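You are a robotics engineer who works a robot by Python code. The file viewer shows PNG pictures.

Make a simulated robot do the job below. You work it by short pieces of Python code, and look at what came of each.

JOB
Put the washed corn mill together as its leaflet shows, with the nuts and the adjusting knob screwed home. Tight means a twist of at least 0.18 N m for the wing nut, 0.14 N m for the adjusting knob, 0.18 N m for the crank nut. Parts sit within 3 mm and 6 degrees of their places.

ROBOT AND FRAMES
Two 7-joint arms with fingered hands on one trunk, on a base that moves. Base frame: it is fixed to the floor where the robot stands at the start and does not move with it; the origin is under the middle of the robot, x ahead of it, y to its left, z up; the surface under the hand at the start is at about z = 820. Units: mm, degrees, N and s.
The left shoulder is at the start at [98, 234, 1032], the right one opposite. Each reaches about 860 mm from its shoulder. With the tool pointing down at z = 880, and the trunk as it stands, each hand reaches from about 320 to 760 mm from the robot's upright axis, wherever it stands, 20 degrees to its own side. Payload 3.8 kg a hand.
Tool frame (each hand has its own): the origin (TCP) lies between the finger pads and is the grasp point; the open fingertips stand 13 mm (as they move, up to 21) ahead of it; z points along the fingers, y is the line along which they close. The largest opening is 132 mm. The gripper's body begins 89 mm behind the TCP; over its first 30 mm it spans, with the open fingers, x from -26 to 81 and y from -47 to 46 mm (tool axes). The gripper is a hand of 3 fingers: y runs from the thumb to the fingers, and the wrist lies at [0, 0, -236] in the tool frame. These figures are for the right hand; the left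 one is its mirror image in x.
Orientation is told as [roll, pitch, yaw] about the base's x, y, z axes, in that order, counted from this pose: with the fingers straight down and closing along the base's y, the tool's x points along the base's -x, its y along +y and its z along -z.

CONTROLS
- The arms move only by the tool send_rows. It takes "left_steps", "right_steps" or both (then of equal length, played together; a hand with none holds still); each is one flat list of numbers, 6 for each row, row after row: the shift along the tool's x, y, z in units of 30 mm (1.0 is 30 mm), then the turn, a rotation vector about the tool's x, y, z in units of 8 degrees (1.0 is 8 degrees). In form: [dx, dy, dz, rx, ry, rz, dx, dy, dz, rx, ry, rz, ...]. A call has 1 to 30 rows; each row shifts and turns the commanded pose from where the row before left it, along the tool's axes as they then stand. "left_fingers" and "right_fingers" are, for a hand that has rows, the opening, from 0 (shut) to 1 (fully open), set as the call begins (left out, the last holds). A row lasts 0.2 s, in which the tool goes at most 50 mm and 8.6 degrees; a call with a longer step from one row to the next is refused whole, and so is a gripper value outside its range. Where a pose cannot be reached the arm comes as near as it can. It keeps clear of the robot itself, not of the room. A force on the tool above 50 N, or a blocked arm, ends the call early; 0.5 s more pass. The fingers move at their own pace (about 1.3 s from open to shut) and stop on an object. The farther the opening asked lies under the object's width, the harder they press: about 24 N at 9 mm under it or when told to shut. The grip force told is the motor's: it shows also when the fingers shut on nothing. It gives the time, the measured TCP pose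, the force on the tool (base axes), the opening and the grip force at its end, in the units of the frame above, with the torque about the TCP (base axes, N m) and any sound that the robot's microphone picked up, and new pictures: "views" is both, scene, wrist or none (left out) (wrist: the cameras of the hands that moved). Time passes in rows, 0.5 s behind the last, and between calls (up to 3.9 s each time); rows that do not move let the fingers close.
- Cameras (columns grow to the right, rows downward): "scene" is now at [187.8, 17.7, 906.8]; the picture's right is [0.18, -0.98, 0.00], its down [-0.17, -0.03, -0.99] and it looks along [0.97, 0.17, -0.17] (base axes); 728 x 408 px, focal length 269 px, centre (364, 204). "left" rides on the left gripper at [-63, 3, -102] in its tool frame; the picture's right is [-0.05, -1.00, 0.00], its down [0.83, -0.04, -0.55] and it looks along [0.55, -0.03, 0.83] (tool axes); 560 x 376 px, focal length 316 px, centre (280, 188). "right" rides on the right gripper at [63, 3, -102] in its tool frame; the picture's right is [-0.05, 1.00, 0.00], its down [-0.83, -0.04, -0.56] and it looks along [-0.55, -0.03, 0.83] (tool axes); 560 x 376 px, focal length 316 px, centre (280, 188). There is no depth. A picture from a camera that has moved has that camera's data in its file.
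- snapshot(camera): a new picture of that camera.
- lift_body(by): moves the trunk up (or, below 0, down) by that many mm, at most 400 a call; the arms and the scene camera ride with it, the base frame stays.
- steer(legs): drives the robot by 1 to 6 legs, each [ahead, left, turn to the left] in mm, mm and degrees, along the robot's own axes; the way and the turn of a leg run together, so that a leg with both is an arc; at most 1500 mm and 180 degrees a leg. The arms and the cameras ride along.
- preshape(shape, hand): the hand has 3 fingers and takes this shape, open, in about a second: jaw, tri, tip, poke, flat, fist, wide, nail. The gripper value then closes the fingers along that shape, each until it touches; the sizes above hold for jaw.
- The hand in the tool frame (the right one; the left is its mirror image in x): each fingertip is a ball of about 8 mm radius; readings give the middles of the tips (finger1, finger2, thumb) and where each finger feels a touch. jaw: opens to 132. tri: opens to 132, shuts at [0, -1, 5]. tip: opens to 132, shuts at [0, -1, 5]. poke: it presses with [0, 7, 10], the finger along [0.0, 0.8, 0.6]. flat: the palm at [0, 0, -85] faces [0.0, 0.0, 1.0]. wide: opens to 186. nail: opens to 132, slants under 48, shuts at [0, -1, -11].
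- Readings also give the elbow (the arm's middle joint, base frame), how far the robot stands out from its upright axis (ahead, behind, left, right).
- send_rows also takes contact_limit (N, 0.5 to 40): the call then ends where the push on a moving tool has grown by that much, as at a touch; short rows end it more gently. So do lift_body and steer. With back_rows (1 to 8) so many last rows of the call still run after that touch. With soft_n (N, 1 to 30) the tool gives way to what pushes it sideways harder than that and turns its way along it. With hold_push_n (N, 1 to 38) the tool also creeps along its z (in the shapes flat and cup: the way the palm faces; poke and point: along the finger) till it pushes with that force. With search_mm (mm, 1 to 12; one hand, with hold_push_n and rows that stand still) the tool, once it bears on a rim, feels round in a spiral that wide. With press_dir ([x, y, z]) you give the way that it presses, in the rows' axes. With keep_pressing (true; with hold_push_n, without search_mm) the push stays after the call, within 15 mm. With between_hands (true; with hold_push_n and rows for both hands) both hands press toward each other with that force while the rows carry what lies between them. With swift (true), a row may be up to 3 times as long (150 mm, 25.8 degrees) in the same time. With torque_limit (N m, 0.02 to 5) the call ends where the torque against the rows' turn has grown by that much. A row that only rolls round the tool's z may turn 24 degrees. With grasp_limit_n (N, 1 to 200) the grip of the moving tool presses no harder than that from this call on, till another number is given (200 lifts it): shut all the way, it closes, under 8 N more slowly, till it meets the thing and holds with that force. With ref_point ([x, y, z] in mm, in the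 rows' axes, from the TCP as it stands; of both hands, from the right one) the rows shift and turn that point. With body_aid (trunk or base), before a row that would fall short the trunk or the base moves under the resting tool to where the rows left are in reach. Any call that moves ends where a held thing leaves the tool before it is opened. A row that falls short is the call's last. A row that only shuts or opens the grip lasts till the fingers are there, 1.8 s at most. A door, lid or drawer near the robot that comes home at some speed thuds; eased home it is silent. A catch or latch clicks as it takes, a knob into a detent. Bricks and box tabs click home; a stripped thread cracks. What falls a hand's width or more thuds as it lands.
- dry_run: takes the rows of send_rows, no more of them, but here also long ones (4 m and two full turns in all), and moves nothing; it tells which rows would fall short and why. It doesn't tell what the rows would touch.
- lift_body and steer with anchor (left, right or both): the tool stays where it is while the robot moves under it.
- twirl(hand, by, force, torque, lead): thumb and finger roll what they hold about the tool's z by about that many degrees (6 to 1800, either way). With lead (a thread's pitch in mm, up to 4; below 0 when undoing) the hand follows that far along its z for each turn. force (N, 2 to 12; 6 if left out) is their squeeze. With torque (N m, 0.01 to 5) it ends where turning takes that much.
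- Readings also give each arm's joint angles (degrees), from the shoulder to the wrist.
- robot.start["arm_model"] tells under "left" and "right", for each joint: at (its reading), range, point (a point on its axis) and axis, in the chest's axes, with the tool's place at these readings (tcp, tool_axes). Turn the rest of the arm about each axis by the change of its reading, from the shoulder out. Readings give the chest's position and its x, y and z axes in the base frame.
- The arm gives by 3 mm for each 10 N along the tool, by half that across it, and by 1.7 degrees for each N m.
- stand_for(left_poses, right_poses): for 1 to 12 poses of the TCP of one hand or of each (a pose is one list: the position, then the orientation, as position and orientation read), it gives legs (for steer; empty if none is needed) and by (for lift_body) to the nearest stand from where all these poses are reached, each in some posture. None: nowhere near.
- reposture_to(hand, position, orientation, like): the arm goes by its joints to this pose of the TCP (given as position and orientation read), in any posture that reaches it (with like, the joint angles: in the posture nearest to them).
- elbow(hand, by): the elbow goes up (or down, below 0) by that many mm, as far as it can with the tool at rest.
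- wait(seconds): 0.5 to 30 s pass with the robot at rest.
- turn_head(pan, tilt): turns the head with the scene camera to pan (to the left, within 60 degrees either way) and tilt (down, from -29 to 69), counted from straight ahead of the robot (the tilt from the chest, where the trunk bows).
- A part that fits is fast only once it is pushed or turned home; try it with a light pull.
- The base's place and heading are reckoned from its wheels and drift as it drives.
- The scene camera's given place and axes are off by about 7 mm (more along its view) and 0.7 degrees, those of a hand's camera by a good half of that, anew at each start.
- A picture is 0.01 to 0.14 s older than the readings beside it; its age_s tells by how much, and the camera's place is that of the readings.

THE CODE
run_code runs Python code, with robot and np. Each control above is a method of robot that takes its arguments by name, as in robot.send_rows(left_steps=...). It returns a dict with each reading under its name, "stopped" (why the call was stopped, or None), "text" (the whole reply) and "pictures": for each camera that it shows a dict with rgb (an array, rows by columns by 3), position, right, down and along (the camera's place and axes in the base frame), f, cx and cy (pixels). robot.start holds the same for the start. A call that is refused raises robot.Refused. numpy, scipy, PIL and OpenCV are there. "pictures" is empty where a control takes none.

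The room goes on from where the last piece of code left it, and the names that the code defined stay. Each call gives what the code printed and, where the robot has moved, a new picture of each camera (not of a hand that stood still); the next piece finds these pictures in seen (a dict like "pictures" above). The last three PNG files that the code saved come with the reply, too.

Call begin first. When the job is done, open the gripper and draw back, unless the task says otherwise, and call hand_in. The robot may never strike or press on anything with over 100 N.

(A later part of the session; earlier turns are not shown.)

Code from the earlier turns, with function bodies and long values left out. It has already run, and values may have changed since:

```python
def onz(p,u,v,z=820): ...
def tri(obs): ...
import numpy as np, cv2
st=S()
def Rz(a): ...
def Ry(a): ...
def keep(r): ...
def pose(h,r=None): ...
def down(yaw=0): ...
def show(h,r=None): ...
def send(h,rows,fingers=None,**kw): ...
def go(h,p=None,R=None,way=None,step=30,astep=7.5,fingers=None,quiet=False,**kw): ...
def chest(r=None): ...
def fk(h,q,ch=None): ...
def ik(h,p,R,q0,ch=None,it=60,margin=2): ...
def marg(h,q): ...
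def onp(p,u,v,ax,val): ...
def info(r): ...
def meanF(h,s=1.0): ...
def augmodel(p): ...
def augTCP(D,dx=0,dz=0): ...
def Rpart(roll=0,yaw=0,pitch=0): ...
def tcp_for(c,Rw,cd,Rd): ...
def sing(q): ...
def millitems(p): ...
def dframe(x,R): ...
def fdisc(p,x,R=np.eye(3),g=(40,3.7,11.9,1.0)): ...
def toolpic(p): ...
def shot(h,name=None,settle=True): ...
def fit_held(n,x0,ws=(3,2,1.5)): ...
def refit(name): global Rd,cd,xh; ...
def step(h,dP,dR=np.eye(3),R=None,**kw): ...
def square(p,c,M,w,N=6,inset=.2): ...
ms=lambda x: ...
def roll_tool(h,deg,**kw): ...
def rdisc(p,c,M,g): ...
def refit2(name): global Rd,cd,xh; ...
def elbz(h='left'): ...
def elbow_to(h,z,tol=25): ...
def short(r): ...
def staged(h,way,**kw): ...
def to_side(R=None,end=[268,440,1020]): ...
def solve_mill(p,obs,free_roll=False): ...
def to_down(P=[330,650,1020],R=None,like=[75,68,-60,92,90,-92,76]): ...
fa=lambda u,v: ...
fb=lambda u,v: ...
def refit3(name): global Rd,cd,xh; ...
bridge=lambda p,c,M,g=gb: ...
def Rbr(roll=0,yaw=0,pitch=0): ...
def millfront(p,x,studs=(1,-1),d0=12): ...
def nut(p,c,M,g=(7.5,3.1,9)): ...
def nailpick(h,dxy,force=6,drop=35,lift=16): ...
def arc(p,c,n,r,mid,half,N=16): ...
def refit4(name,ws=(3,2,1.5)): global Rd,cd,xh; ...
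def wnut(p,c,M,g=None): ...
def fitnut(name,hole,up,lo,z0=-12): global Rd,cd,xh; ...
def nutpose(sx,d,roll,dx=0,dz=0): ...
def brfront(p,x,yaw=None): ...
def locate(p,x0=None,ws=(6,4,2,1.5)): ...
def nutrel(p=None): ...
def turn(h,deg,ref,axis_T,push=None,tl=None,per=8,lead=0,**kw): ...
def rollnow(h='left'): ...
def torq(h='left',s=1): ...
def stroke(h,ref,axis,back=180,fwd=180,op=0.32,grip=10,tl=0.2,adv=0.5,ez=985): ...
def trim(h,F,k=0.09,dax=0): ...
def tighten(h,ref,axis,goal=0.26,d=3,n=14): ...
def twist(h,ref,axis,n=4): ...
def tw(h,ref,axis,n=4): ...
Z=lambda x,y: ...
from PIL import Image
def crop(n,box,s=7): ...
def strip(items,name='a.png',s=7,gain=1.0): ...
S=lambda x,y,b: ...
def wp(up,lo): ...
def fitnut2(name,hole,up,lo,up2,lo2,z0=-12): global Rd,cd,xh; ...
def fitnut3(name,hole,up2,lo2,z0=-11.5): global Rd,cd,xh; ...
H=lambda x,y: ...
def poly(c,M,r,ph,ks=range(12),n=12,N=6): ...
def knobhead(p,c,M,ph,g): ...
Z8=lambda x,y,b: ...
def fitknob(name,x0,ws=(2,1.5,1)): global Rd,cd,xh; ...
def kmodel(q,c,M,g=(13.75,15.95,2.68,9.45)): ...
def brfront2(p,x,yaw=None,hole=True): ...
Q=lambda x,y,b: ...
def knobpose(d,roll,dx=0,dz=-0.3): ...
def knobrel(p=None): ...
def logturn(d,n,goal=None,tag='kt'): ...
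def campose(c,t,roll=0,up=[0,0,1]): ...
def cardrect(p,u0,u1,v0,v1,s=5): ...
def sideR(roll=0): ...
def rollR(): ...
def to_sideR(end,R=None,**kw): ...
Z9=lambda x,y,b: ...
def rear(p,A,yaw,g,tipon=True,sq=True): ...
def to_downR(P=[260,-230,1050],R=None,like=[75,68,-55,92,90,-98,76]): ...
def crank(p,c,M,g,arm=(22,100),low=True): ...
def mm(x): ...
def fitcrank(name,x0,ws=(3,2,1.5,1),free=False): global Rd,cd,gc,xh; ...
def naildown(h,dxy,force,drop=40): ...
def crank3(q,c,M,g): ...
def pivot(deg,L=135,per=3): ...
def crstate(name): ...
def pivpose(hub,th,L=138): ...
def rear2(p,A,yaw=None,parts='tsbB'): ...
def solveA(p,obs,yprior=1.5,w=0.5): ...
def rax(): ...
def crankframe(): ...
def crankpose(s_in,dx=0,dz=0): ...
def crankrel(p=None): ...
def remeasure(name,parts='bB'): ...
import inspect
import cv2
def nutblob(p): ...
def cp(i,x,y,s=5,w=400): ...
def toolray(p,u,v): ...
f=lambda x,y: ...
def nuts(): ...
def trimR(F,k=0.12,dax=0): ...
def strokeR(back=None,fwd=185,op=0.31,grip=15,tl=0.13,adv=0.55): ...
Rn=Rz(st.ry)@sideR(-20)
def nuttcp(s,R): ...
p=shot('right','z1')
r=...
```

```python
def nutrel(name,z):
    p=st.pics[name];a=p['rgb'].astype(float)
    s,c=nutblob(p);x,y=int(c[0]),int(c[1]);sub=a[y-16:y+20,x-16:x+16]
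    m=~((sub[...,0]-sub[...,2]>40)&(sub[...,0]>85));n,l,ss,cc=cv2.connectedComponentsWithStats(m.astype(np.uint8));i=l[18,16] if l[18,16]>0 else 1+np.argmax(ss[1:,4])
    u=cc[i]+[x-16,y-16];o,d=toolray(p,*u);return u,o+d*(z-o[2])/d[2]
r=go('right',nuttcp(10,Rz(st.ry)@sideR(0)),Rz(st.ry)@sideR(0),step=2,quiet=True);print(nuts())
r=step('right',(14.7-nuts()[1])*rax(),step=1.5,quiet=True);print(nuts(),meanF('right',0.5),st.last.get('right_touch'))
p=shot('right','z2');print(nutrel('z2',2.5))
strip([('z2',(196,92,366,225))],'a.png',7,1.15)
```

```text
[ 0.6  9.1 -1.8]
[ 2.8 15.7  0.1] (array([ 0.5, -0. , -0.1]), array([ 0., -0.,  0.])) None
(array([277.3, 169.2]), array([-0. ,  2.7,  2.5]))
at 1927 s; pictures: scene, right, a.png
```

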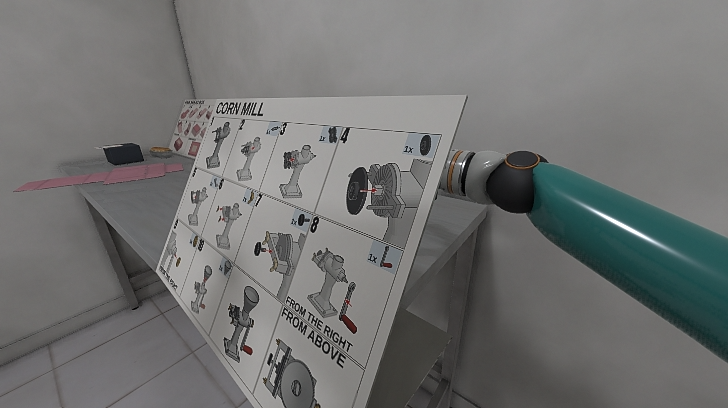

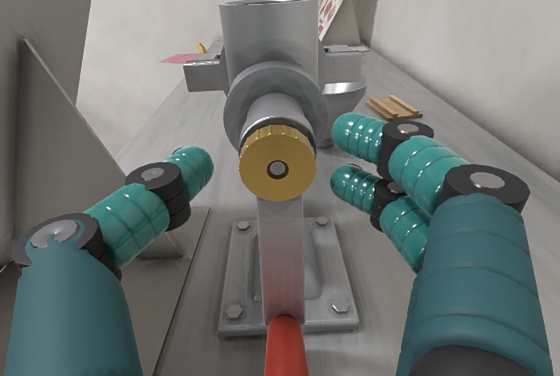

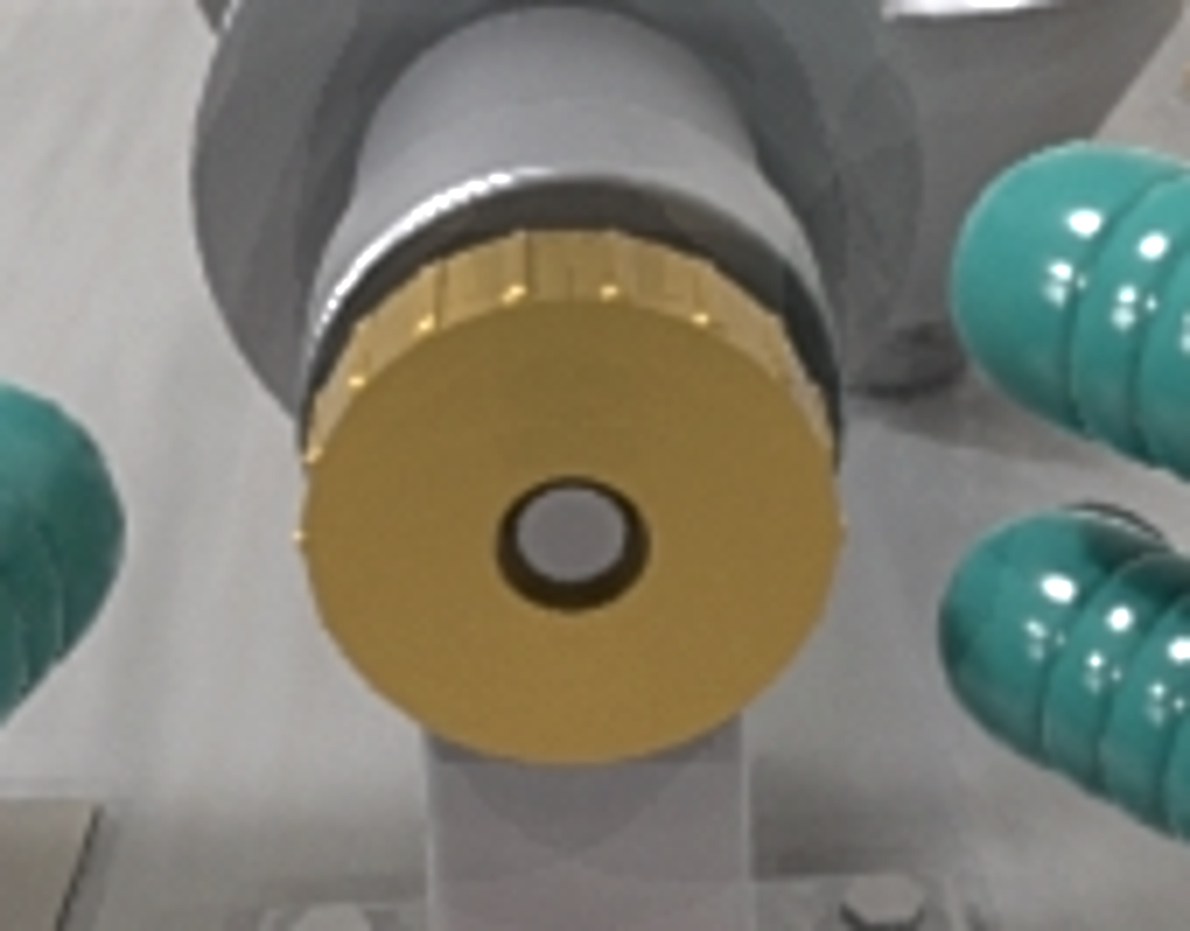

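```python
r=send('right',[[0]*6]*4,fingers=0,grasp_limit_n=16);show('right');print(nuts())
for i in range(2): print(tw('right',st.nax,rax(),2),nuts(),st.last['right_grip_force'])
p=shot('right','z3',settle=False);names=['z3']
def tighten(n,deg=4,goal=0.25,tag='z'):
    for i in range(n):
        r=turn('right',deg,st.nax,rax(),per=2);t=tw('right',st.nax,rax(),3);print(round(rollR(),1),round(t[0],3),t[1:],nuts(),st.last['right_gripper_width'],st.last['right_grip_force'])
        nm=f'{tag}{len(st.pics)}';shot('right',nm,settle=False);names.append(nm)
        if np.linalg.norm(t[2])>6: print('side force');return False
        if t[0]>goal or r['stopped']: return True
    return None
print(tighten(3))
strip([(n,(226,92,326,205)) for n in names],'a.png',4,1.25)
```

```text
right t=1929.4 p=[252.8 181.  989.8] z=[-0.028, 1.0, 0.004] y=[1.0, 0.028, -0.006] F=[1.  0.  0.8] M=[-0.0, 0.02, -0.1] w=20.9 g=16.2 elb=[ 122. -321.  951.] q=[43.7, 15.7, -16.6, 71.7, 93.9, -29.3, 25.2] 
    right_touch [[7.3, 15.1, 10.9], [-9.3, 13.4, 4.8], [-0.4, -13.2, 4.2]]
[ 2.3 16.2  0.3]
(-0.007753993120804867, '-0.036 0.020', array([1.9, 0.8, 0.6])) [ 2.2 16.2  0.3] 16.0
(-0.037275811128207006, '-0.055 -0.020', array([1.4, 1.5, 1. ])) [ 2.2 16.2  0.3] 16.4
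4.2 0.034 ('0.044 0.025 0.033', array([3.1, 0.7, 1.4])) [ 2.2 16.2  0.4] 20.4 16.3
7.8 0.083 ('0.080 0.078 0.090', array([3.6, 0.8, 1.5])) [ 2.2 16.2  0.3] 20.4 15.9
12.2 0.078 ('0.069 0.079 0.085', array([2.8, 0.5, 1.2])) [ 3.1 15.6 -0.2] 20.4 16.0
None
at 1938 s; pictures: scene, right, a.png
```

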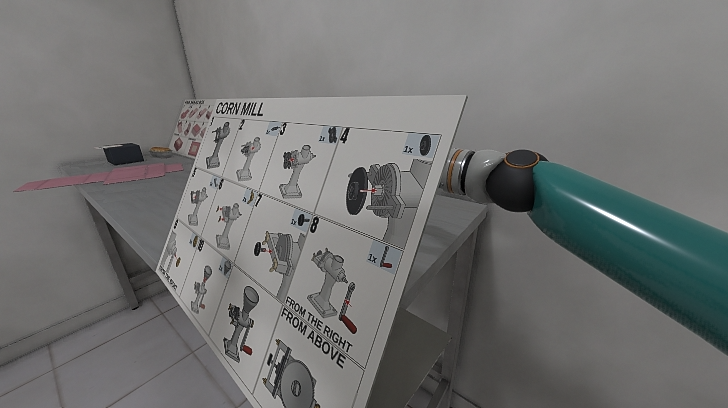

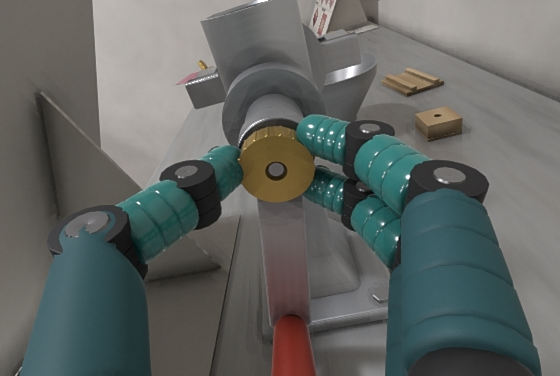

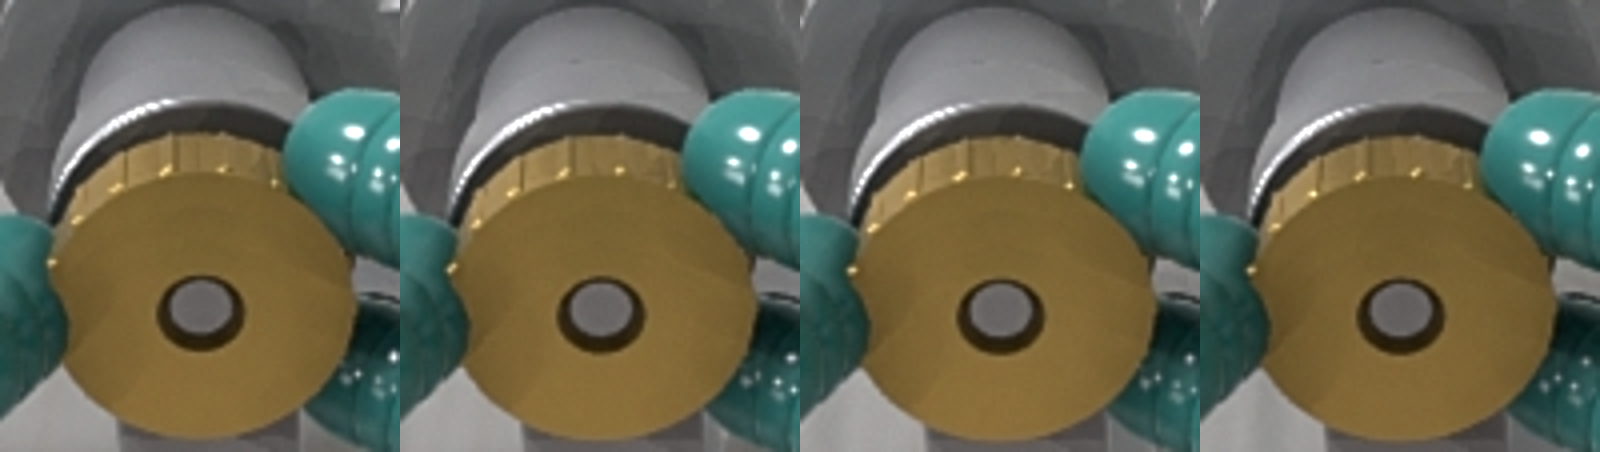

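```python
names=[]
r=step('right',[0.4,0,0.1]-0.6*rax(),quiet=True)
print(tighten(3,deg=6))
Image.fromarray(np.hstack([st.pics[n]['rgb'] for n in ['z3',names[-1]]])).resize((1680,564),Image.LANCZOS).save('a.png');print(st.last.get('right_touch'))
```

```text
17.9 0.093 ('0.092 0.079 0.110', array([3.3, 1.6, 1.6])) [ 3.3 15.2 -0.3] 19.1 15.7
23.9 0.036 ('0.034 0.049 0.027', array([1.9, 2.6, 1. ])) [ 3.4 15.1 -0.5] 18.8 16.3
29.8 0.16 ('0.156 0.152 0.174', array([2.8, 2.3, 0.7])) [ 2.9 15.   0.1] 18.8 16.1
None
[[8.1, 15.4, 14.0], [-7.7, 15.9, 6.9], [-0.8, -12.9, 3.9]]
at 1945 s; pictures: scene, right, a.png
```

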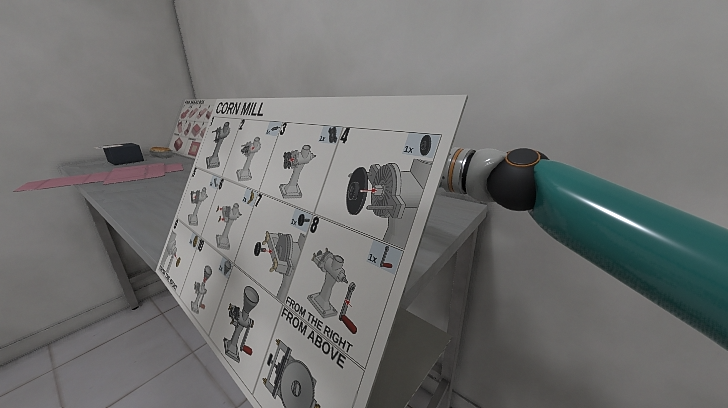

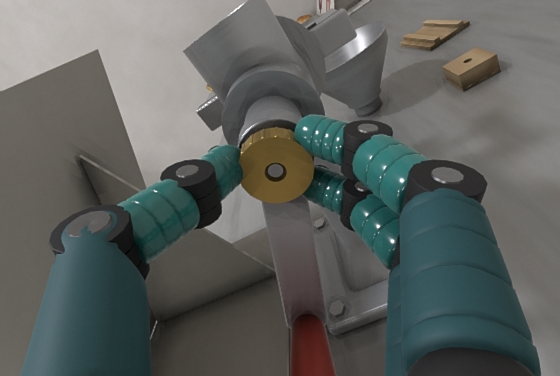

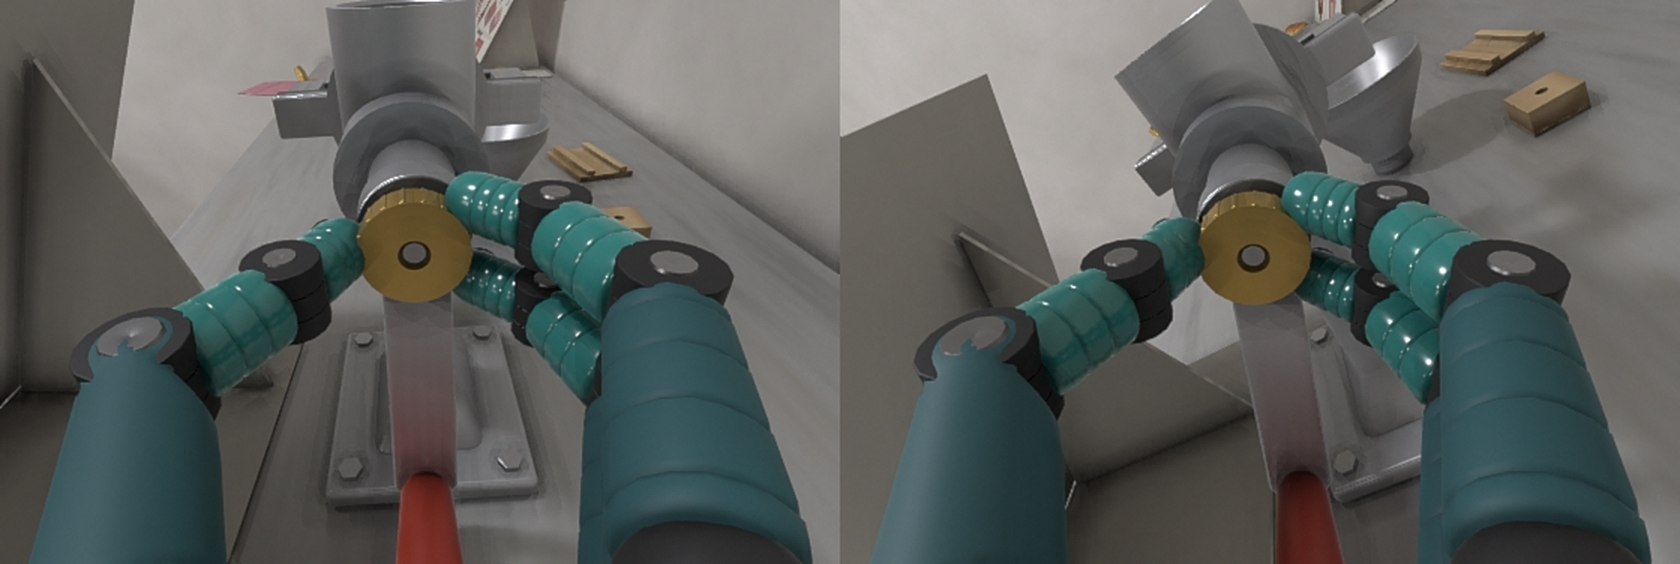

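```python
pc=st.pics[names[-1]];pz=st.pics['z2']
apex,res=tri([(pz,21,38),(pc,79,157),(st.pics['v2'],*H(138,40)),(st.pics['v1'],*H(175,62))]);print('apex',apex,res)
foot=onz(pz,185,257,823);print('foot',foot,'base rear edge',onz(pz,210,207,822),onz(pz,175,340,822))
corner=onp(pc,98,50,np.array([0,385,0]),np.array([0,1,0])) if False else None
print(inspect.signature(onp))
for th in range(0,181,15):
    c=st.A+np.array([-123*np.sin(np.radians(th)),0,-123*np.cos(np.radians(th))])
    a=(apex-foot)[[0,2]];a/=np.linalg.norm(a);d=c[[0,2]]-foot[[0,2]];print(th,c.round(),'clear',round(-(a[0]*d[1]-a[1]*d[0])-13,1))
print('A',st.A,chest())
```

```text
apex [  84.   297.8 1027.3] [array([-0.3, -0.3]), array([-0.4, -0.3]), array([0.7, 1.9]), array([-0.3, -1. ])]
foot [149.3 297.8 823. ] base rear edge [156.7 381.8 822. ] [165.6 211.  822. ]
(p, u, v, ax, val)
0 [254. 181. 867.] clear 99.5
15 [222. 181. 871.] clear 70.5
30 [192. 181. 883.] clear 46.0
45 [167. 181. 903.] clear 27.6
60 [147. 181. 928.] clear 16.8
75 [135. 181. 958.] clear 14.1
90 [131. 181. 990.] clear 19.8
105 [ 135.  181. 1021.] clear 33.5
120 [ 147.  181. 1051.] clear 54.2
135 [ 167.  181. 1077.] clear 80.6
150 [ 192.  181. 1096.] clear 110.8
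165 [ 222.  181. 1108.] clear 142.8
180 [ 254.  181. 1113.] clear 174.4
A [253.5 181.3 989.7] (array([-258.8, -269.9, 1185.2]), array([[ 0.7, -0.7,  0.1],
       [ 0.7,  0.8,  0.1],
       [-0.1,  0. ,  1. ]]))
at 1945 s; pictures: none, as the robot has not moved
```

```python
r=turn('right',-22,st.nax,rax(),per=3);print(tw('right',st.nax,rax(),2))
r=send('right',[[0]*6],fingers=0.31)
r=step('right',-1.8*rax(),quiet=True)
r=turn('right',-(rollR()+70),st.nax,rax());show('right');print(nuts())
p=shot('right','z9');print(nutrel('z9',3.5))
strip([('z9',(196,92,366,225))],'a.png',7,1.15)
```

```text
(-0.006071420966259203, '0.010 -0.022', array([3.7, 1.2, 1.3]))
right t=1952.6 p=[254.5 179.  988.5] z=[-0.044, 0.999, -0.0] y=[0.337, 0.015, 0.941] F=[-0.2 -0.  -0.3] M=[0.02, -0.01, 0.05] w=40.4 g=0.0 elb=[ 117. -315.  949.] q=[43.4, 14.0, -13.1, 70.7, 92.8, -32.9, -47.1] 
[ 1.7 14.2  1.5]
(array([277.5, 164.8]), array([1.4, 2.8, 3.5]))
at 1953 s; pictures: scene, right, a.png
```

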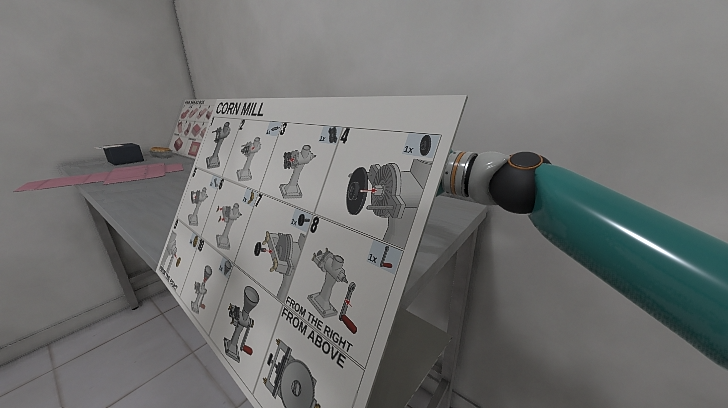

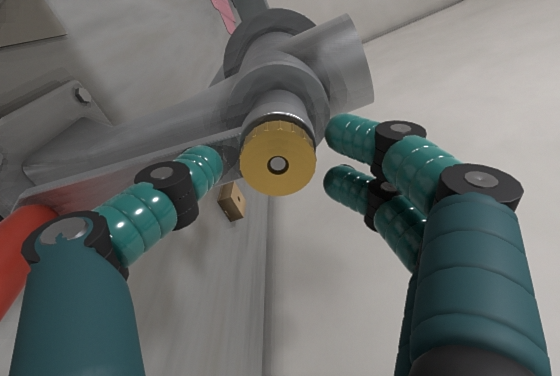

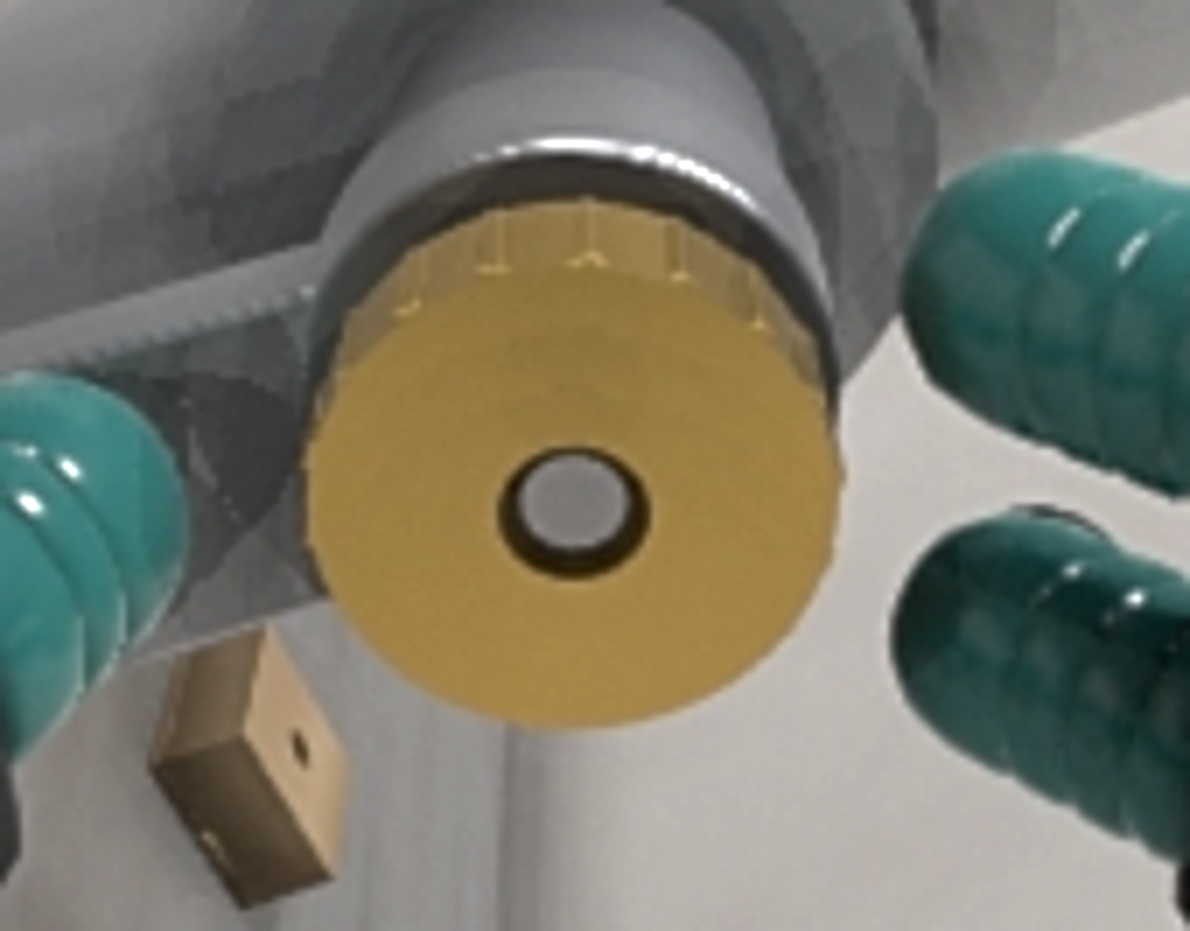

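```python
P,R=pose('right');r=step('right',R[:,0]*1.2,quiet=True)
r=send('right',[[0]*6]*4,fingers=0,grasp_limit_n=16);show('right');print(nuts(),tw('right',st.nax,rax(),3))
names=[];shot('right','za',settle=False);names.append('za')
def tighten(n,deg=4,goal=0.25,tag='z',per=2.5):
    for i in range(n):
        r=turn('right',deg,st.nax,rax(),per=per);t=tw('right',st.nax,rax(),3);print(round(rollR(),1),round(t[0],3),t[1:],nuts(),st.last['right_gripper_width'],st.last.get('right_touch'))
        nm=f'{tag}{len(st.pics)}';shot('right',nm,settle=False);names.append(nm)
        if np.linalg.norm(t[2])>7: print('side force');return False
        if t[0]>goal or r['stopped']: return True
    return None
print(tighten(5,deg=10))
Image.fromarray(np.hstack([st.pics[n]['rgb'] for n in ['za',names[-1]]])).resize((1680,564),Image.LANCZOS).save('a.png')
strip([(n,(226,92,326,205)) for n in names],'b.png',3,1.25)
```

```text
right t=1955.1 p=[253.7 178.5 986.9] z=[-0.044, 0.999, -0.0] y=[0.338, 0.015, 0.941] F=[ 0.3  1.8 -0.2] M=[0.03, -0.05, -0.04] w=21.3 g=15.7 elb=[ 120. -310.  949.] q=[43.3, 14.0, -13.3, 71.0, 92.4, -32.7, -46.6] 
    right_touch [[7.2, 15.4, 4.9], [-8.1, 13.6, 4.9], [0.5, -11.6, 3.9]]
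[ 0.9 13.7 -0.1] (0.052592531019048434, '0.038 0.074 0.046', array([0.7, 1.7, 0.1]))
-60.2 0.09 ('0.080 0.098 0.091', array([ 0. ,  0.4, -0.1])) [ 1.1 13.7 -0. ] 21.0 [[7.2, 14.9, 4.8], [-7.6, 14.0, 5.2], [1.1, -11.9, 4.4]]
-50.1 0.172 ('0.188 0.172 0.156', array([0.9, 0.4, 0.5])) [ 1.3 15.1 -0.2] 21.5 [[6.4, 15.4, 5.4], [-7.8, 14.4, 5.1], [0.8, -11.3, 4.0]]
-40.3 0.141 ('0.168 0.155 0.100', array([0.2, 0.5, 0.2])) [ 1.2 15.2 -0.2] 21.4 [[7.6, 14.4, 5.3], [-8.4, 14.0, 4.6], [1.3, -11.9, 3.7]]
-30.4 0.17 ('0.163 0.186 0.160', array([0.2, 0.4, 0.6])) [ 0.9 13.1  1.2] 21.4 [[6.9, 14.8, 4.5], [-7.2, 13.4, 4.9], [1.7, -12.0, 4.8]]
-20.5 0.2 ('0.206 0.205 0.189', array([2.8, 2. , 1.4])) [ 0.8 12.9  1.1] 21.4 [[7.2, 15.3, 5.5], [-8.7, 14.1, 4.9], [1.1, -12.2, 3.7]]
None
at 1969 s; pictures: scene, right, a.png, b.png
```

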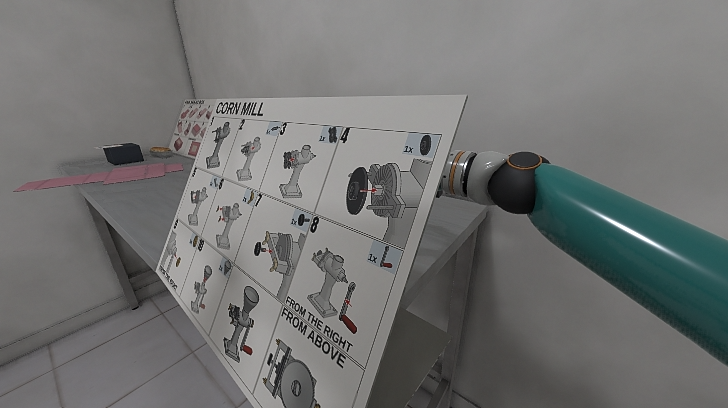

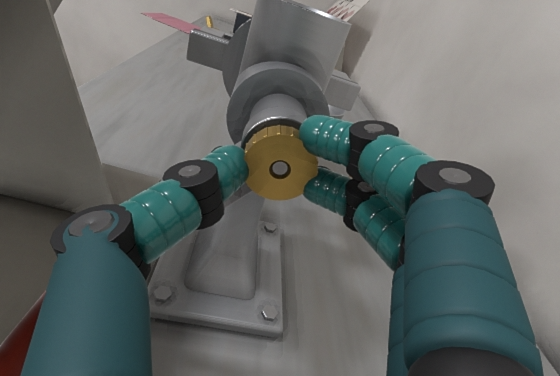

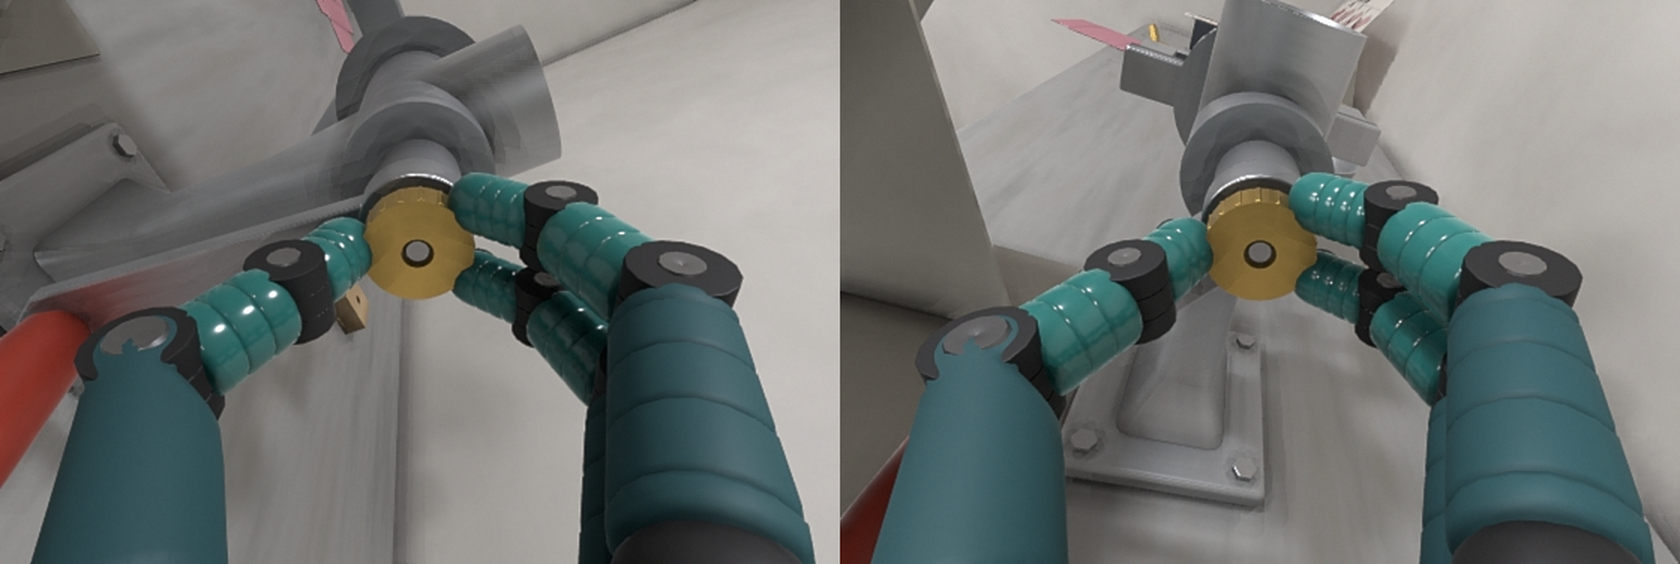

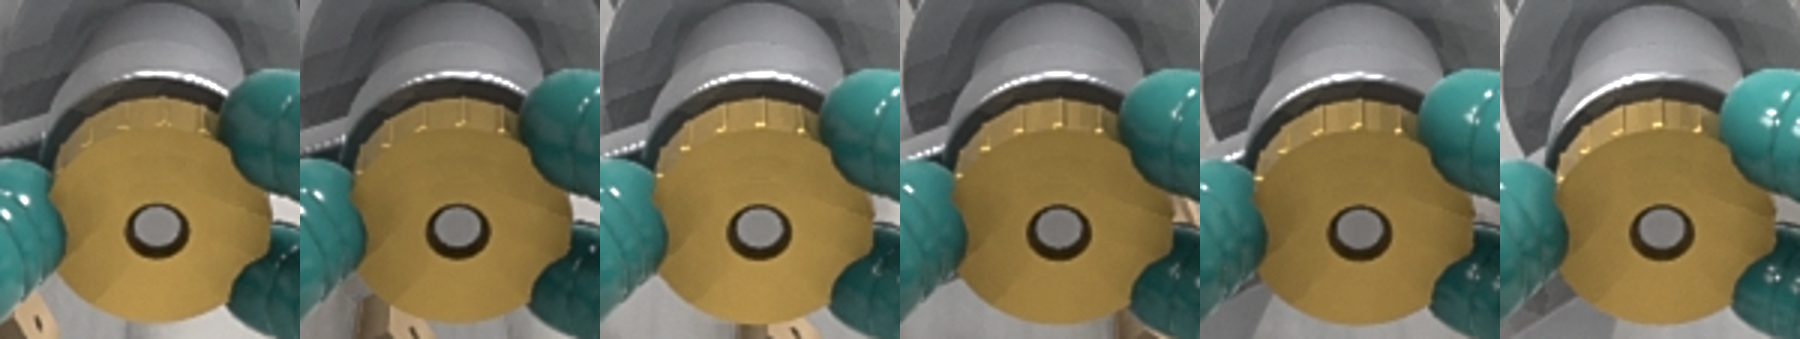

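```python
names=[names[-1]]
print(tighten(7,deg=10,goal=0.32))
Image.fromarray(np.hstack([st.pics[n]['rgb'] for n in [names[3],names[-1]]])).resize((1680,564),Image.LANCZOS).save('a.png')
strip([(n,(226,92,326,205)) for n in names],'b.png',2,1.25)
```

```text
-10.4 0.217 ('0.207 0.208 0.235', array([ 0.6, -0. , -0.1])) [ 2.8 14.   1.6] 21.5 [[7.5, 14.3, 4.6], [-8.8, 14.2, 5.0], [1.4, -12.2, 4.2]]
-0.4 0.237 ('0.249 0.255 0.207', array([ 0.7,  0.3, -0.3])) [ 2.8 14.   1.6] 21.4 [[7.7, 14.3, 5.7], [-9.0, 14.1, 5.0], [1.4, -12.0, 4.0]]
9.6 0.203 ('0.223 0.209 0.177', array([2.9, 1.8, 1. ])) [ 1.4 13.   0.3] 21.4 [[8.0, 14.4, 5.1], [-9.2, 13.7, 5.3], [0.8, -11.5, 4.0]]
19.5 0.233 ('0.234 0.220 0.245', array([2.5, 1.5, 0.9])) [ 1.5 13.   0.3] 21.8 [[7.6, 15.6, 4.7], [-8.7, 13.9, 4.8], [1.4, -12.9, 4.1]]
29.1 0.261 ('0.254 0.270 0.258', array([2. , 1.9, 0.6])) [ 2.2 13.3  1.2] 21.7 [[9.2, 14.2, 4.9], [-9.9, 15.2, 4.9], [1.2, -12.2, 4.0]]
39.7 0.184 ('0.197 0.162 0.194', array([4.5, 1.5, 3.6])) [ 2.9 12.7  3.1] 21.4 [[7.6, 10.4, 4.0], [-10.5, 16.7, 4.9], [-1.0, -11.0, 2.5]]
49.8 0.169 ('0.185 0.172 0.151', array([3.7, 2.1, 2. ])) [ 2.7 12.9  1.7] 20.8 [[8.4, 12.8, 4.0], [-7.2, 16.2, 4.4], [0.5, -10.9, 2.5]]
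None
at 1988 s; pictures: scene, right, a.png, b.png
```

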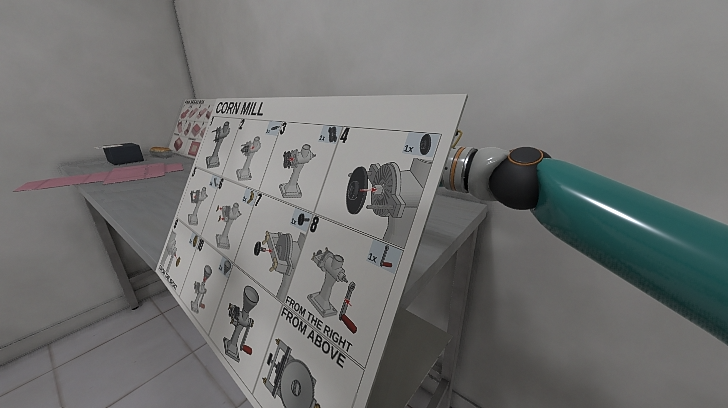

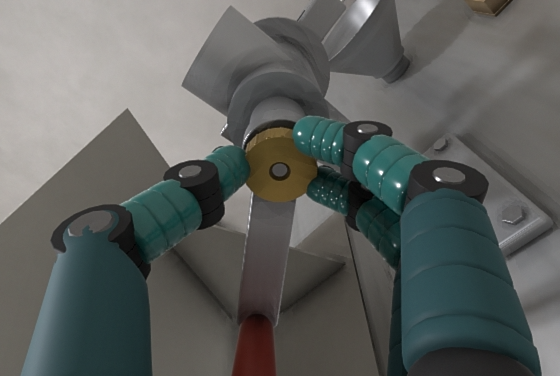

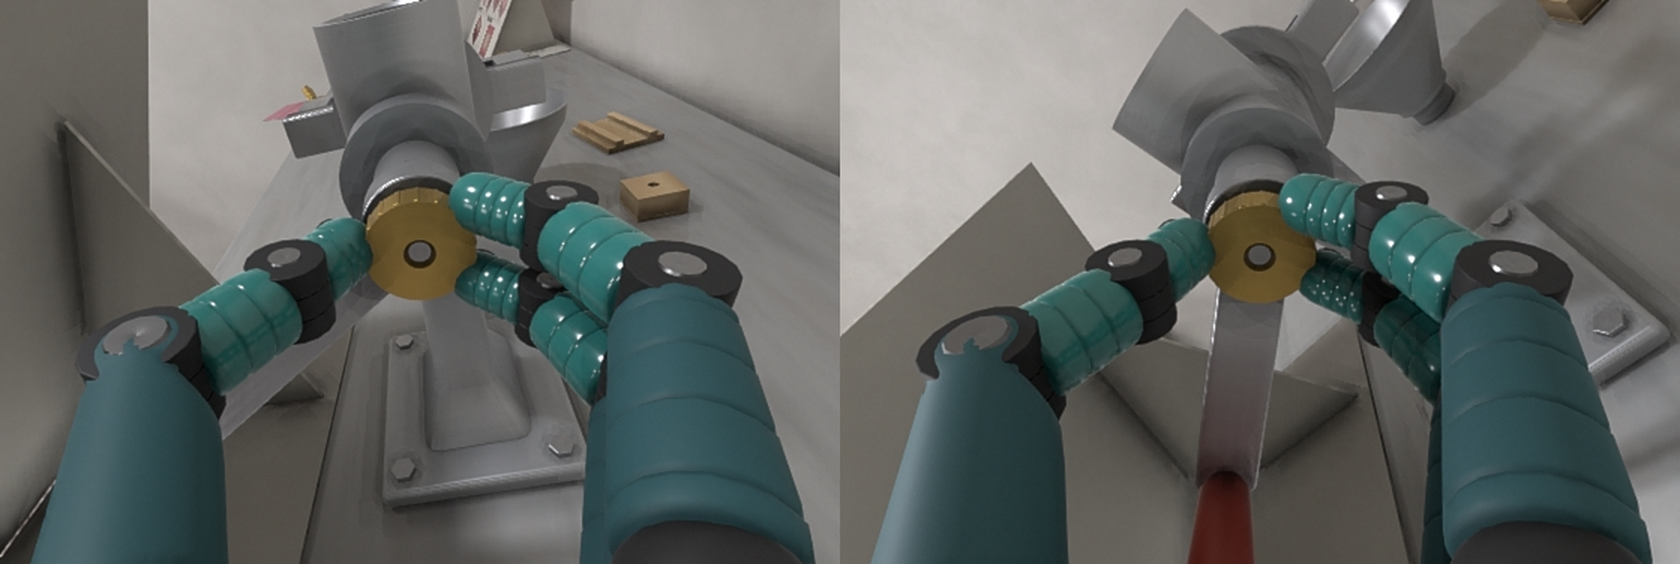

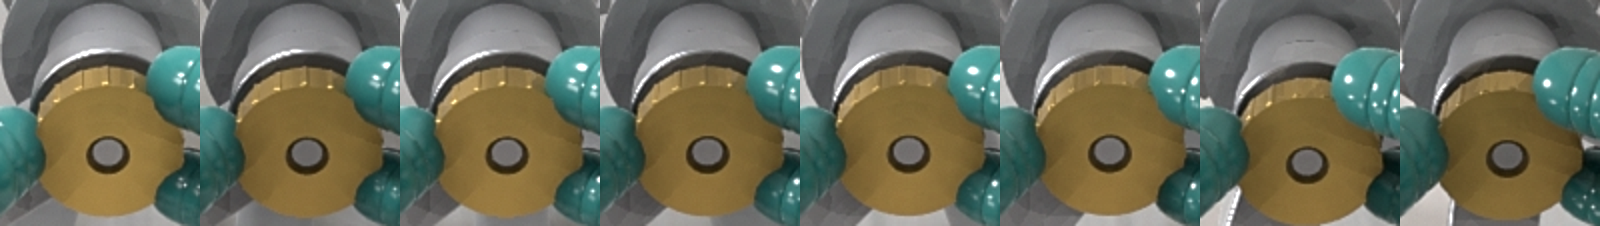

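```python
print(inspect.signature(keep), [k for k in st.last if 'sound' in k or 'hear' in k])
for i in range(4):
    r=turn('right',-14,st.nax,rax(),per=3);info(r);t=tw('right',st.nax,rax(),2);print(round(rollR(),1),round(t[0],3),t[2],nuts())
p=shot('right','zb');Image.fromarray(p['rgb']).resize((1120,752),Image.LANCZOS).save('a.png')
```

```text
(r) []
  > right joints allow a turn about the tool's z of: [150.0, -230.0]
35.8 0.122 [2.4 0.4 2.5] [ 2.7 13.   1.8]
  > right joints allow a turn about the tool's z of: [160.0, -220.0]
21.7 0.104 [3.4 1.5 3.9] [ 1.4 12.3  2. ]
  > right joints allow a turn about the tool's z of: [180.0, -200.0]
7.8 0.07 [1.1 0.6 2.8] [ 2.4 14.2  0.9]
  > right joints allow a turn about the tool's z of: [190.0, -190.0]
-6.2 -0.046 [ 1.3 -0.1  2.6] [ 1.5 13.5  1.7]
at 1998 s; pictures: scene, right, a.png
```

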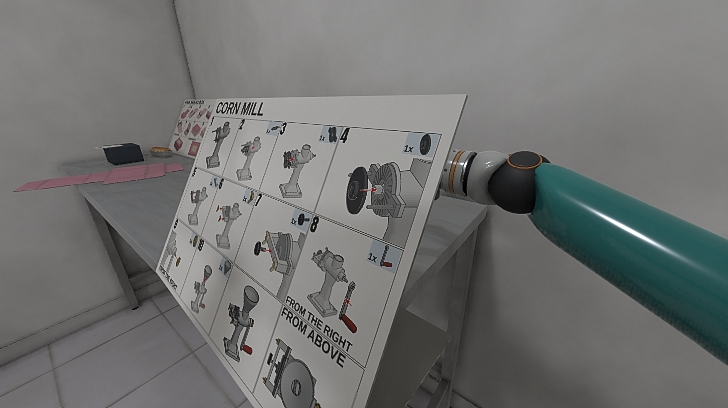

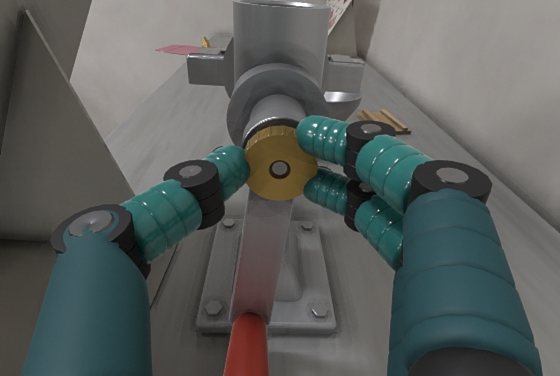

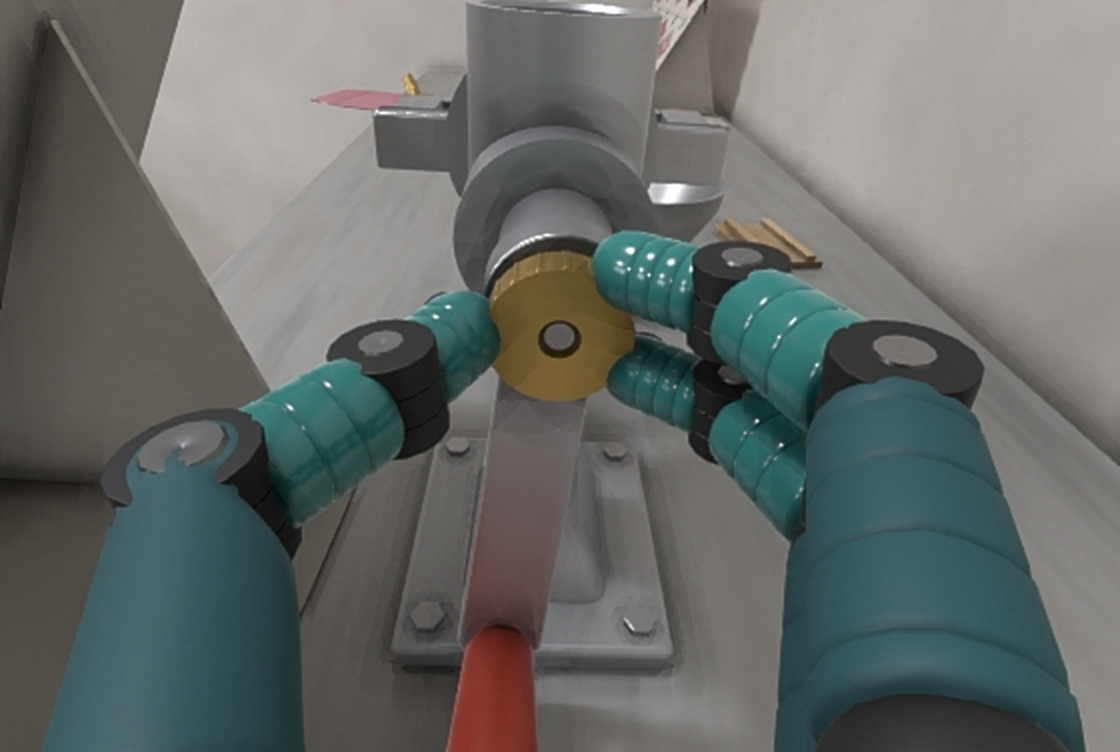

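```python
r=send('right',[[0]*6],fingers=0.31);print(tw('right',st.nax,rax(),6))
show('left');ch=chest()
q0=st.last['left_joint angles']
for P in ([175,200,1130],[175,200,1005],[185,200,1030]):
  for yaw in (0,-30,-60,30,60,90):
    q,e=ik('left',P,down(yaw),[75,68,-55,60,100,-90,76]);print(P,yaw,np.round(q),np.round(e,1),np.round(marg('left',q),0))
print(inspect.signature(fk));print(fk('left',q))
```

```text
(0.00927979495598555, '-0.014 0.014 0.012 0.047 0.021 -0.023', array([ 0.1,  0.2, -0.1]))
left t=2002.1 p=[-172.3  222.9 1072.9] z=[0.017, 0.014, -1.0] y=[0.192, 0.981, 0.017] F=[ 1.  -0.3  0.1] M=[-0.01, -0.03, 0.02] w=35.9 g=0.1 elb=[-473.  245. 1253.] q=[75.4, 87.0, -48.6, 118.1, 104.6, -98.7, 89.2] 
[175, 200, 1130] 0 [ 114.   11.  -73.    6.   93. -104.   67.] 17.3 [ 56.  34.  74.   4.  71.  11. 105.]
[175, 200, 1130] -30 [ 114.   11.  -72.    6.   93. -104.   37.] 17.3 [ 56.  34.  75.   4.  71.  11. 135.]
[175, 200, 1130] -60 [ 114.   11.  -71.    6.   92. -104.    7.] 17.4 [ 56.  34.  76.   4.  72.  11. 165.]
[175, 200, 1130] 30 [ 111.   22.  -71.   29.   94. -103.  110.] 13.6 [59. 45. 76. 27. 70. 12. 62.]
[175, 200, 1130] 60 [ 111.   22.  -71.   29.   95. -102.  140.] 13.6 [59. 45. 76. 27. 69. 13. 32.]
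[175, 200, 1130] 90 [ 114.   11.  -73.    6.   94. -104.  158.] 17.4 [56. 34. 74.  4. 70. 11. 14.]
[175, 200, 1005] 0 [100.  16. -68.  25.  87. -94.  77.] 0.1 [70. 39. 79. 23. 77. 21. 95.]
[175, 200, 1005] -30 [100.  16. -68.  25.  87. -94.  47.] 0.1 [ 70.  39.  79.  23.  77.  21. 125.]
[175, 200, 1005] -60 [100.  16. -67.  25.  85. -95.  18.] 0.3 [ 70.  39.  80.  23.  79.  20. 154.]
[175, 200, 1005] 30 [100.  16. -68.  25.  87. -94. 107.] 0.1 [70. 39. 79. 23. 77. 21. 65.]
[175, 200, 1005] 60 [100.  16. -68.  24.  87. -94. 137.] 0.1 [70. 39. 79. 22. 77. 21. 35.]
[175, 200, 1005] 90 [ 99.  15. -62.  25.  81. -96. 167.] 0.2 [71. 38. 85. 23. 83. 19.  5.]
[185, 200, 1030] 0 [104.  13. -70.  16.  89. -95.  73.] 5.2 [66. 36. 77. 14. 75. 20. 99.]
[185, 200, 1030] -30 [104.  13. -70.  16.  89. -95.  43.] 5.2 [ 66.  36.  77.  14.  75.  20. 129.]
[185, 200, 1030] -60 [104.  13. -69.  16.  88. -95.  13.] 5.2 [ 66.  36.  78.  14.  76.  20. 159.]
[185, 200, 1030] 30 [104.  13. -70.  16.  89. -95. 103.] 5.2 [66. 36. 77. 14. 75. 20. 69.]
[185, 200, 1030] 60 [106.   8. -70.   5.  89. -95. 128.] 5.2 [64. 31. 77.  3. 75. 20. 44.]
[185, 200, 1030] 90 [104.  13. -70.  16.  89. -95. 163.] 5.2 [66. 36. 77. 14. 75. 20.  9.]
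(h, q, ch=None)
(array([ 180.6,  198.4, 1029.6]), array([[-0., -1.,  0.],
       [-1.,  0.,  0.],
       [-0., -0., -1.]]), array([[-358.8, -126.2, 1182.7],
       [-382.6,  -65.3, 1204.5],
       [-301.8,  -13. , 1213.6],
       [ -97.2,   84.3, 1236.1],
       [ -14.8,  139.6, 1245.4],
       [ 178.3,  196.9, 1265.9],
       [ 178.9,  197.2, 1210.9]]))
at 2002 s; pictures: scene, right
```

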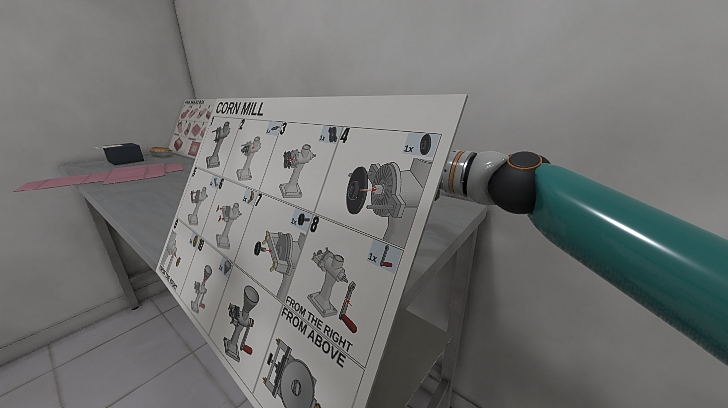

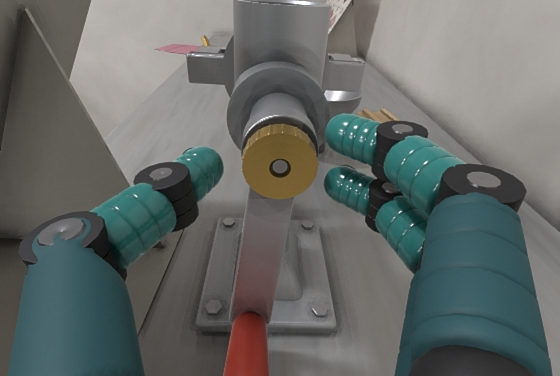

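```python
RL=Ry(-20)@down(0);print(RL.round(2))
th=np.radians(160);PL=st.A+np.array([-112*np.sin(th),0,-112*np.cos(th)]);PL[1]=150;PL[0]+=1.5;print(PL)
q=st.last['left_joint angles']
for P in ([-100,200,1150],[60,170,1160],[195,150,1150],PL):
    q,e=ik('left',P,RL,q);print(np.round(P),np.round(q),np.round(e,1),np.round(marg('left',q),0),fk('left',q)[2][3].round())
r=go('left',way=[([-150,215,1120],Ry(-10)@down(-5)),([-100,200,1150],RL)],step=20,fingers=0,grasp_limit_n=5);info(r)
p=shot('left','lb0')
```

```text
[[-0.9  0.   0.3]
 [ 0.   1.   0. ]
 [-0.3  0.  -0.9]]
[ 216.7  150.  1094.9]
[-100  200 1150] [ 81.  85. -42. 117. 107. -89. 104.] 0.0 [ 89.  62. 105.  27.  57.  26.  68.] [-457.  244. 1267.]
[  60  170 1160] [ 94.  56. -51.  94.  94. -94. 109.] 0.0 [76. 79. 96. 50. 70. 21. 63.] [-285.  239. 1260.]
[ 195  150 1150] [103.  32. -57.  60.  87. -91.  99.] 0.0 [67. 55. 90. 58. 77. 24. 73.] [-166.  167. 1269.]
[ 217.  150. 1095.] [ 99.  28. -59.  57.  84. -85.  98.] 0.1 [71. 51. 88. 55. 80. 30. 74.] [-153.  160. 1241.]
left t=2004.9 p=[-100.1  200.6 1149.8] z=[0.349, 0.006, -0.937] y=[-0.001, 1.0, 0.007] F=[-0.4  0.  -0.5] M=[0.02, 0.01, -0.01] w=0.0 g=5.2 elb=[-457.  243. 1266.] q=[80.3, 85.5, -41.6, 117.1, 106.8, -89.0, 103.9] 
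  > left joints allow a turn about the tool's z of: [280.0, -70.0]
at 2005 s; pictures: scene, left
```

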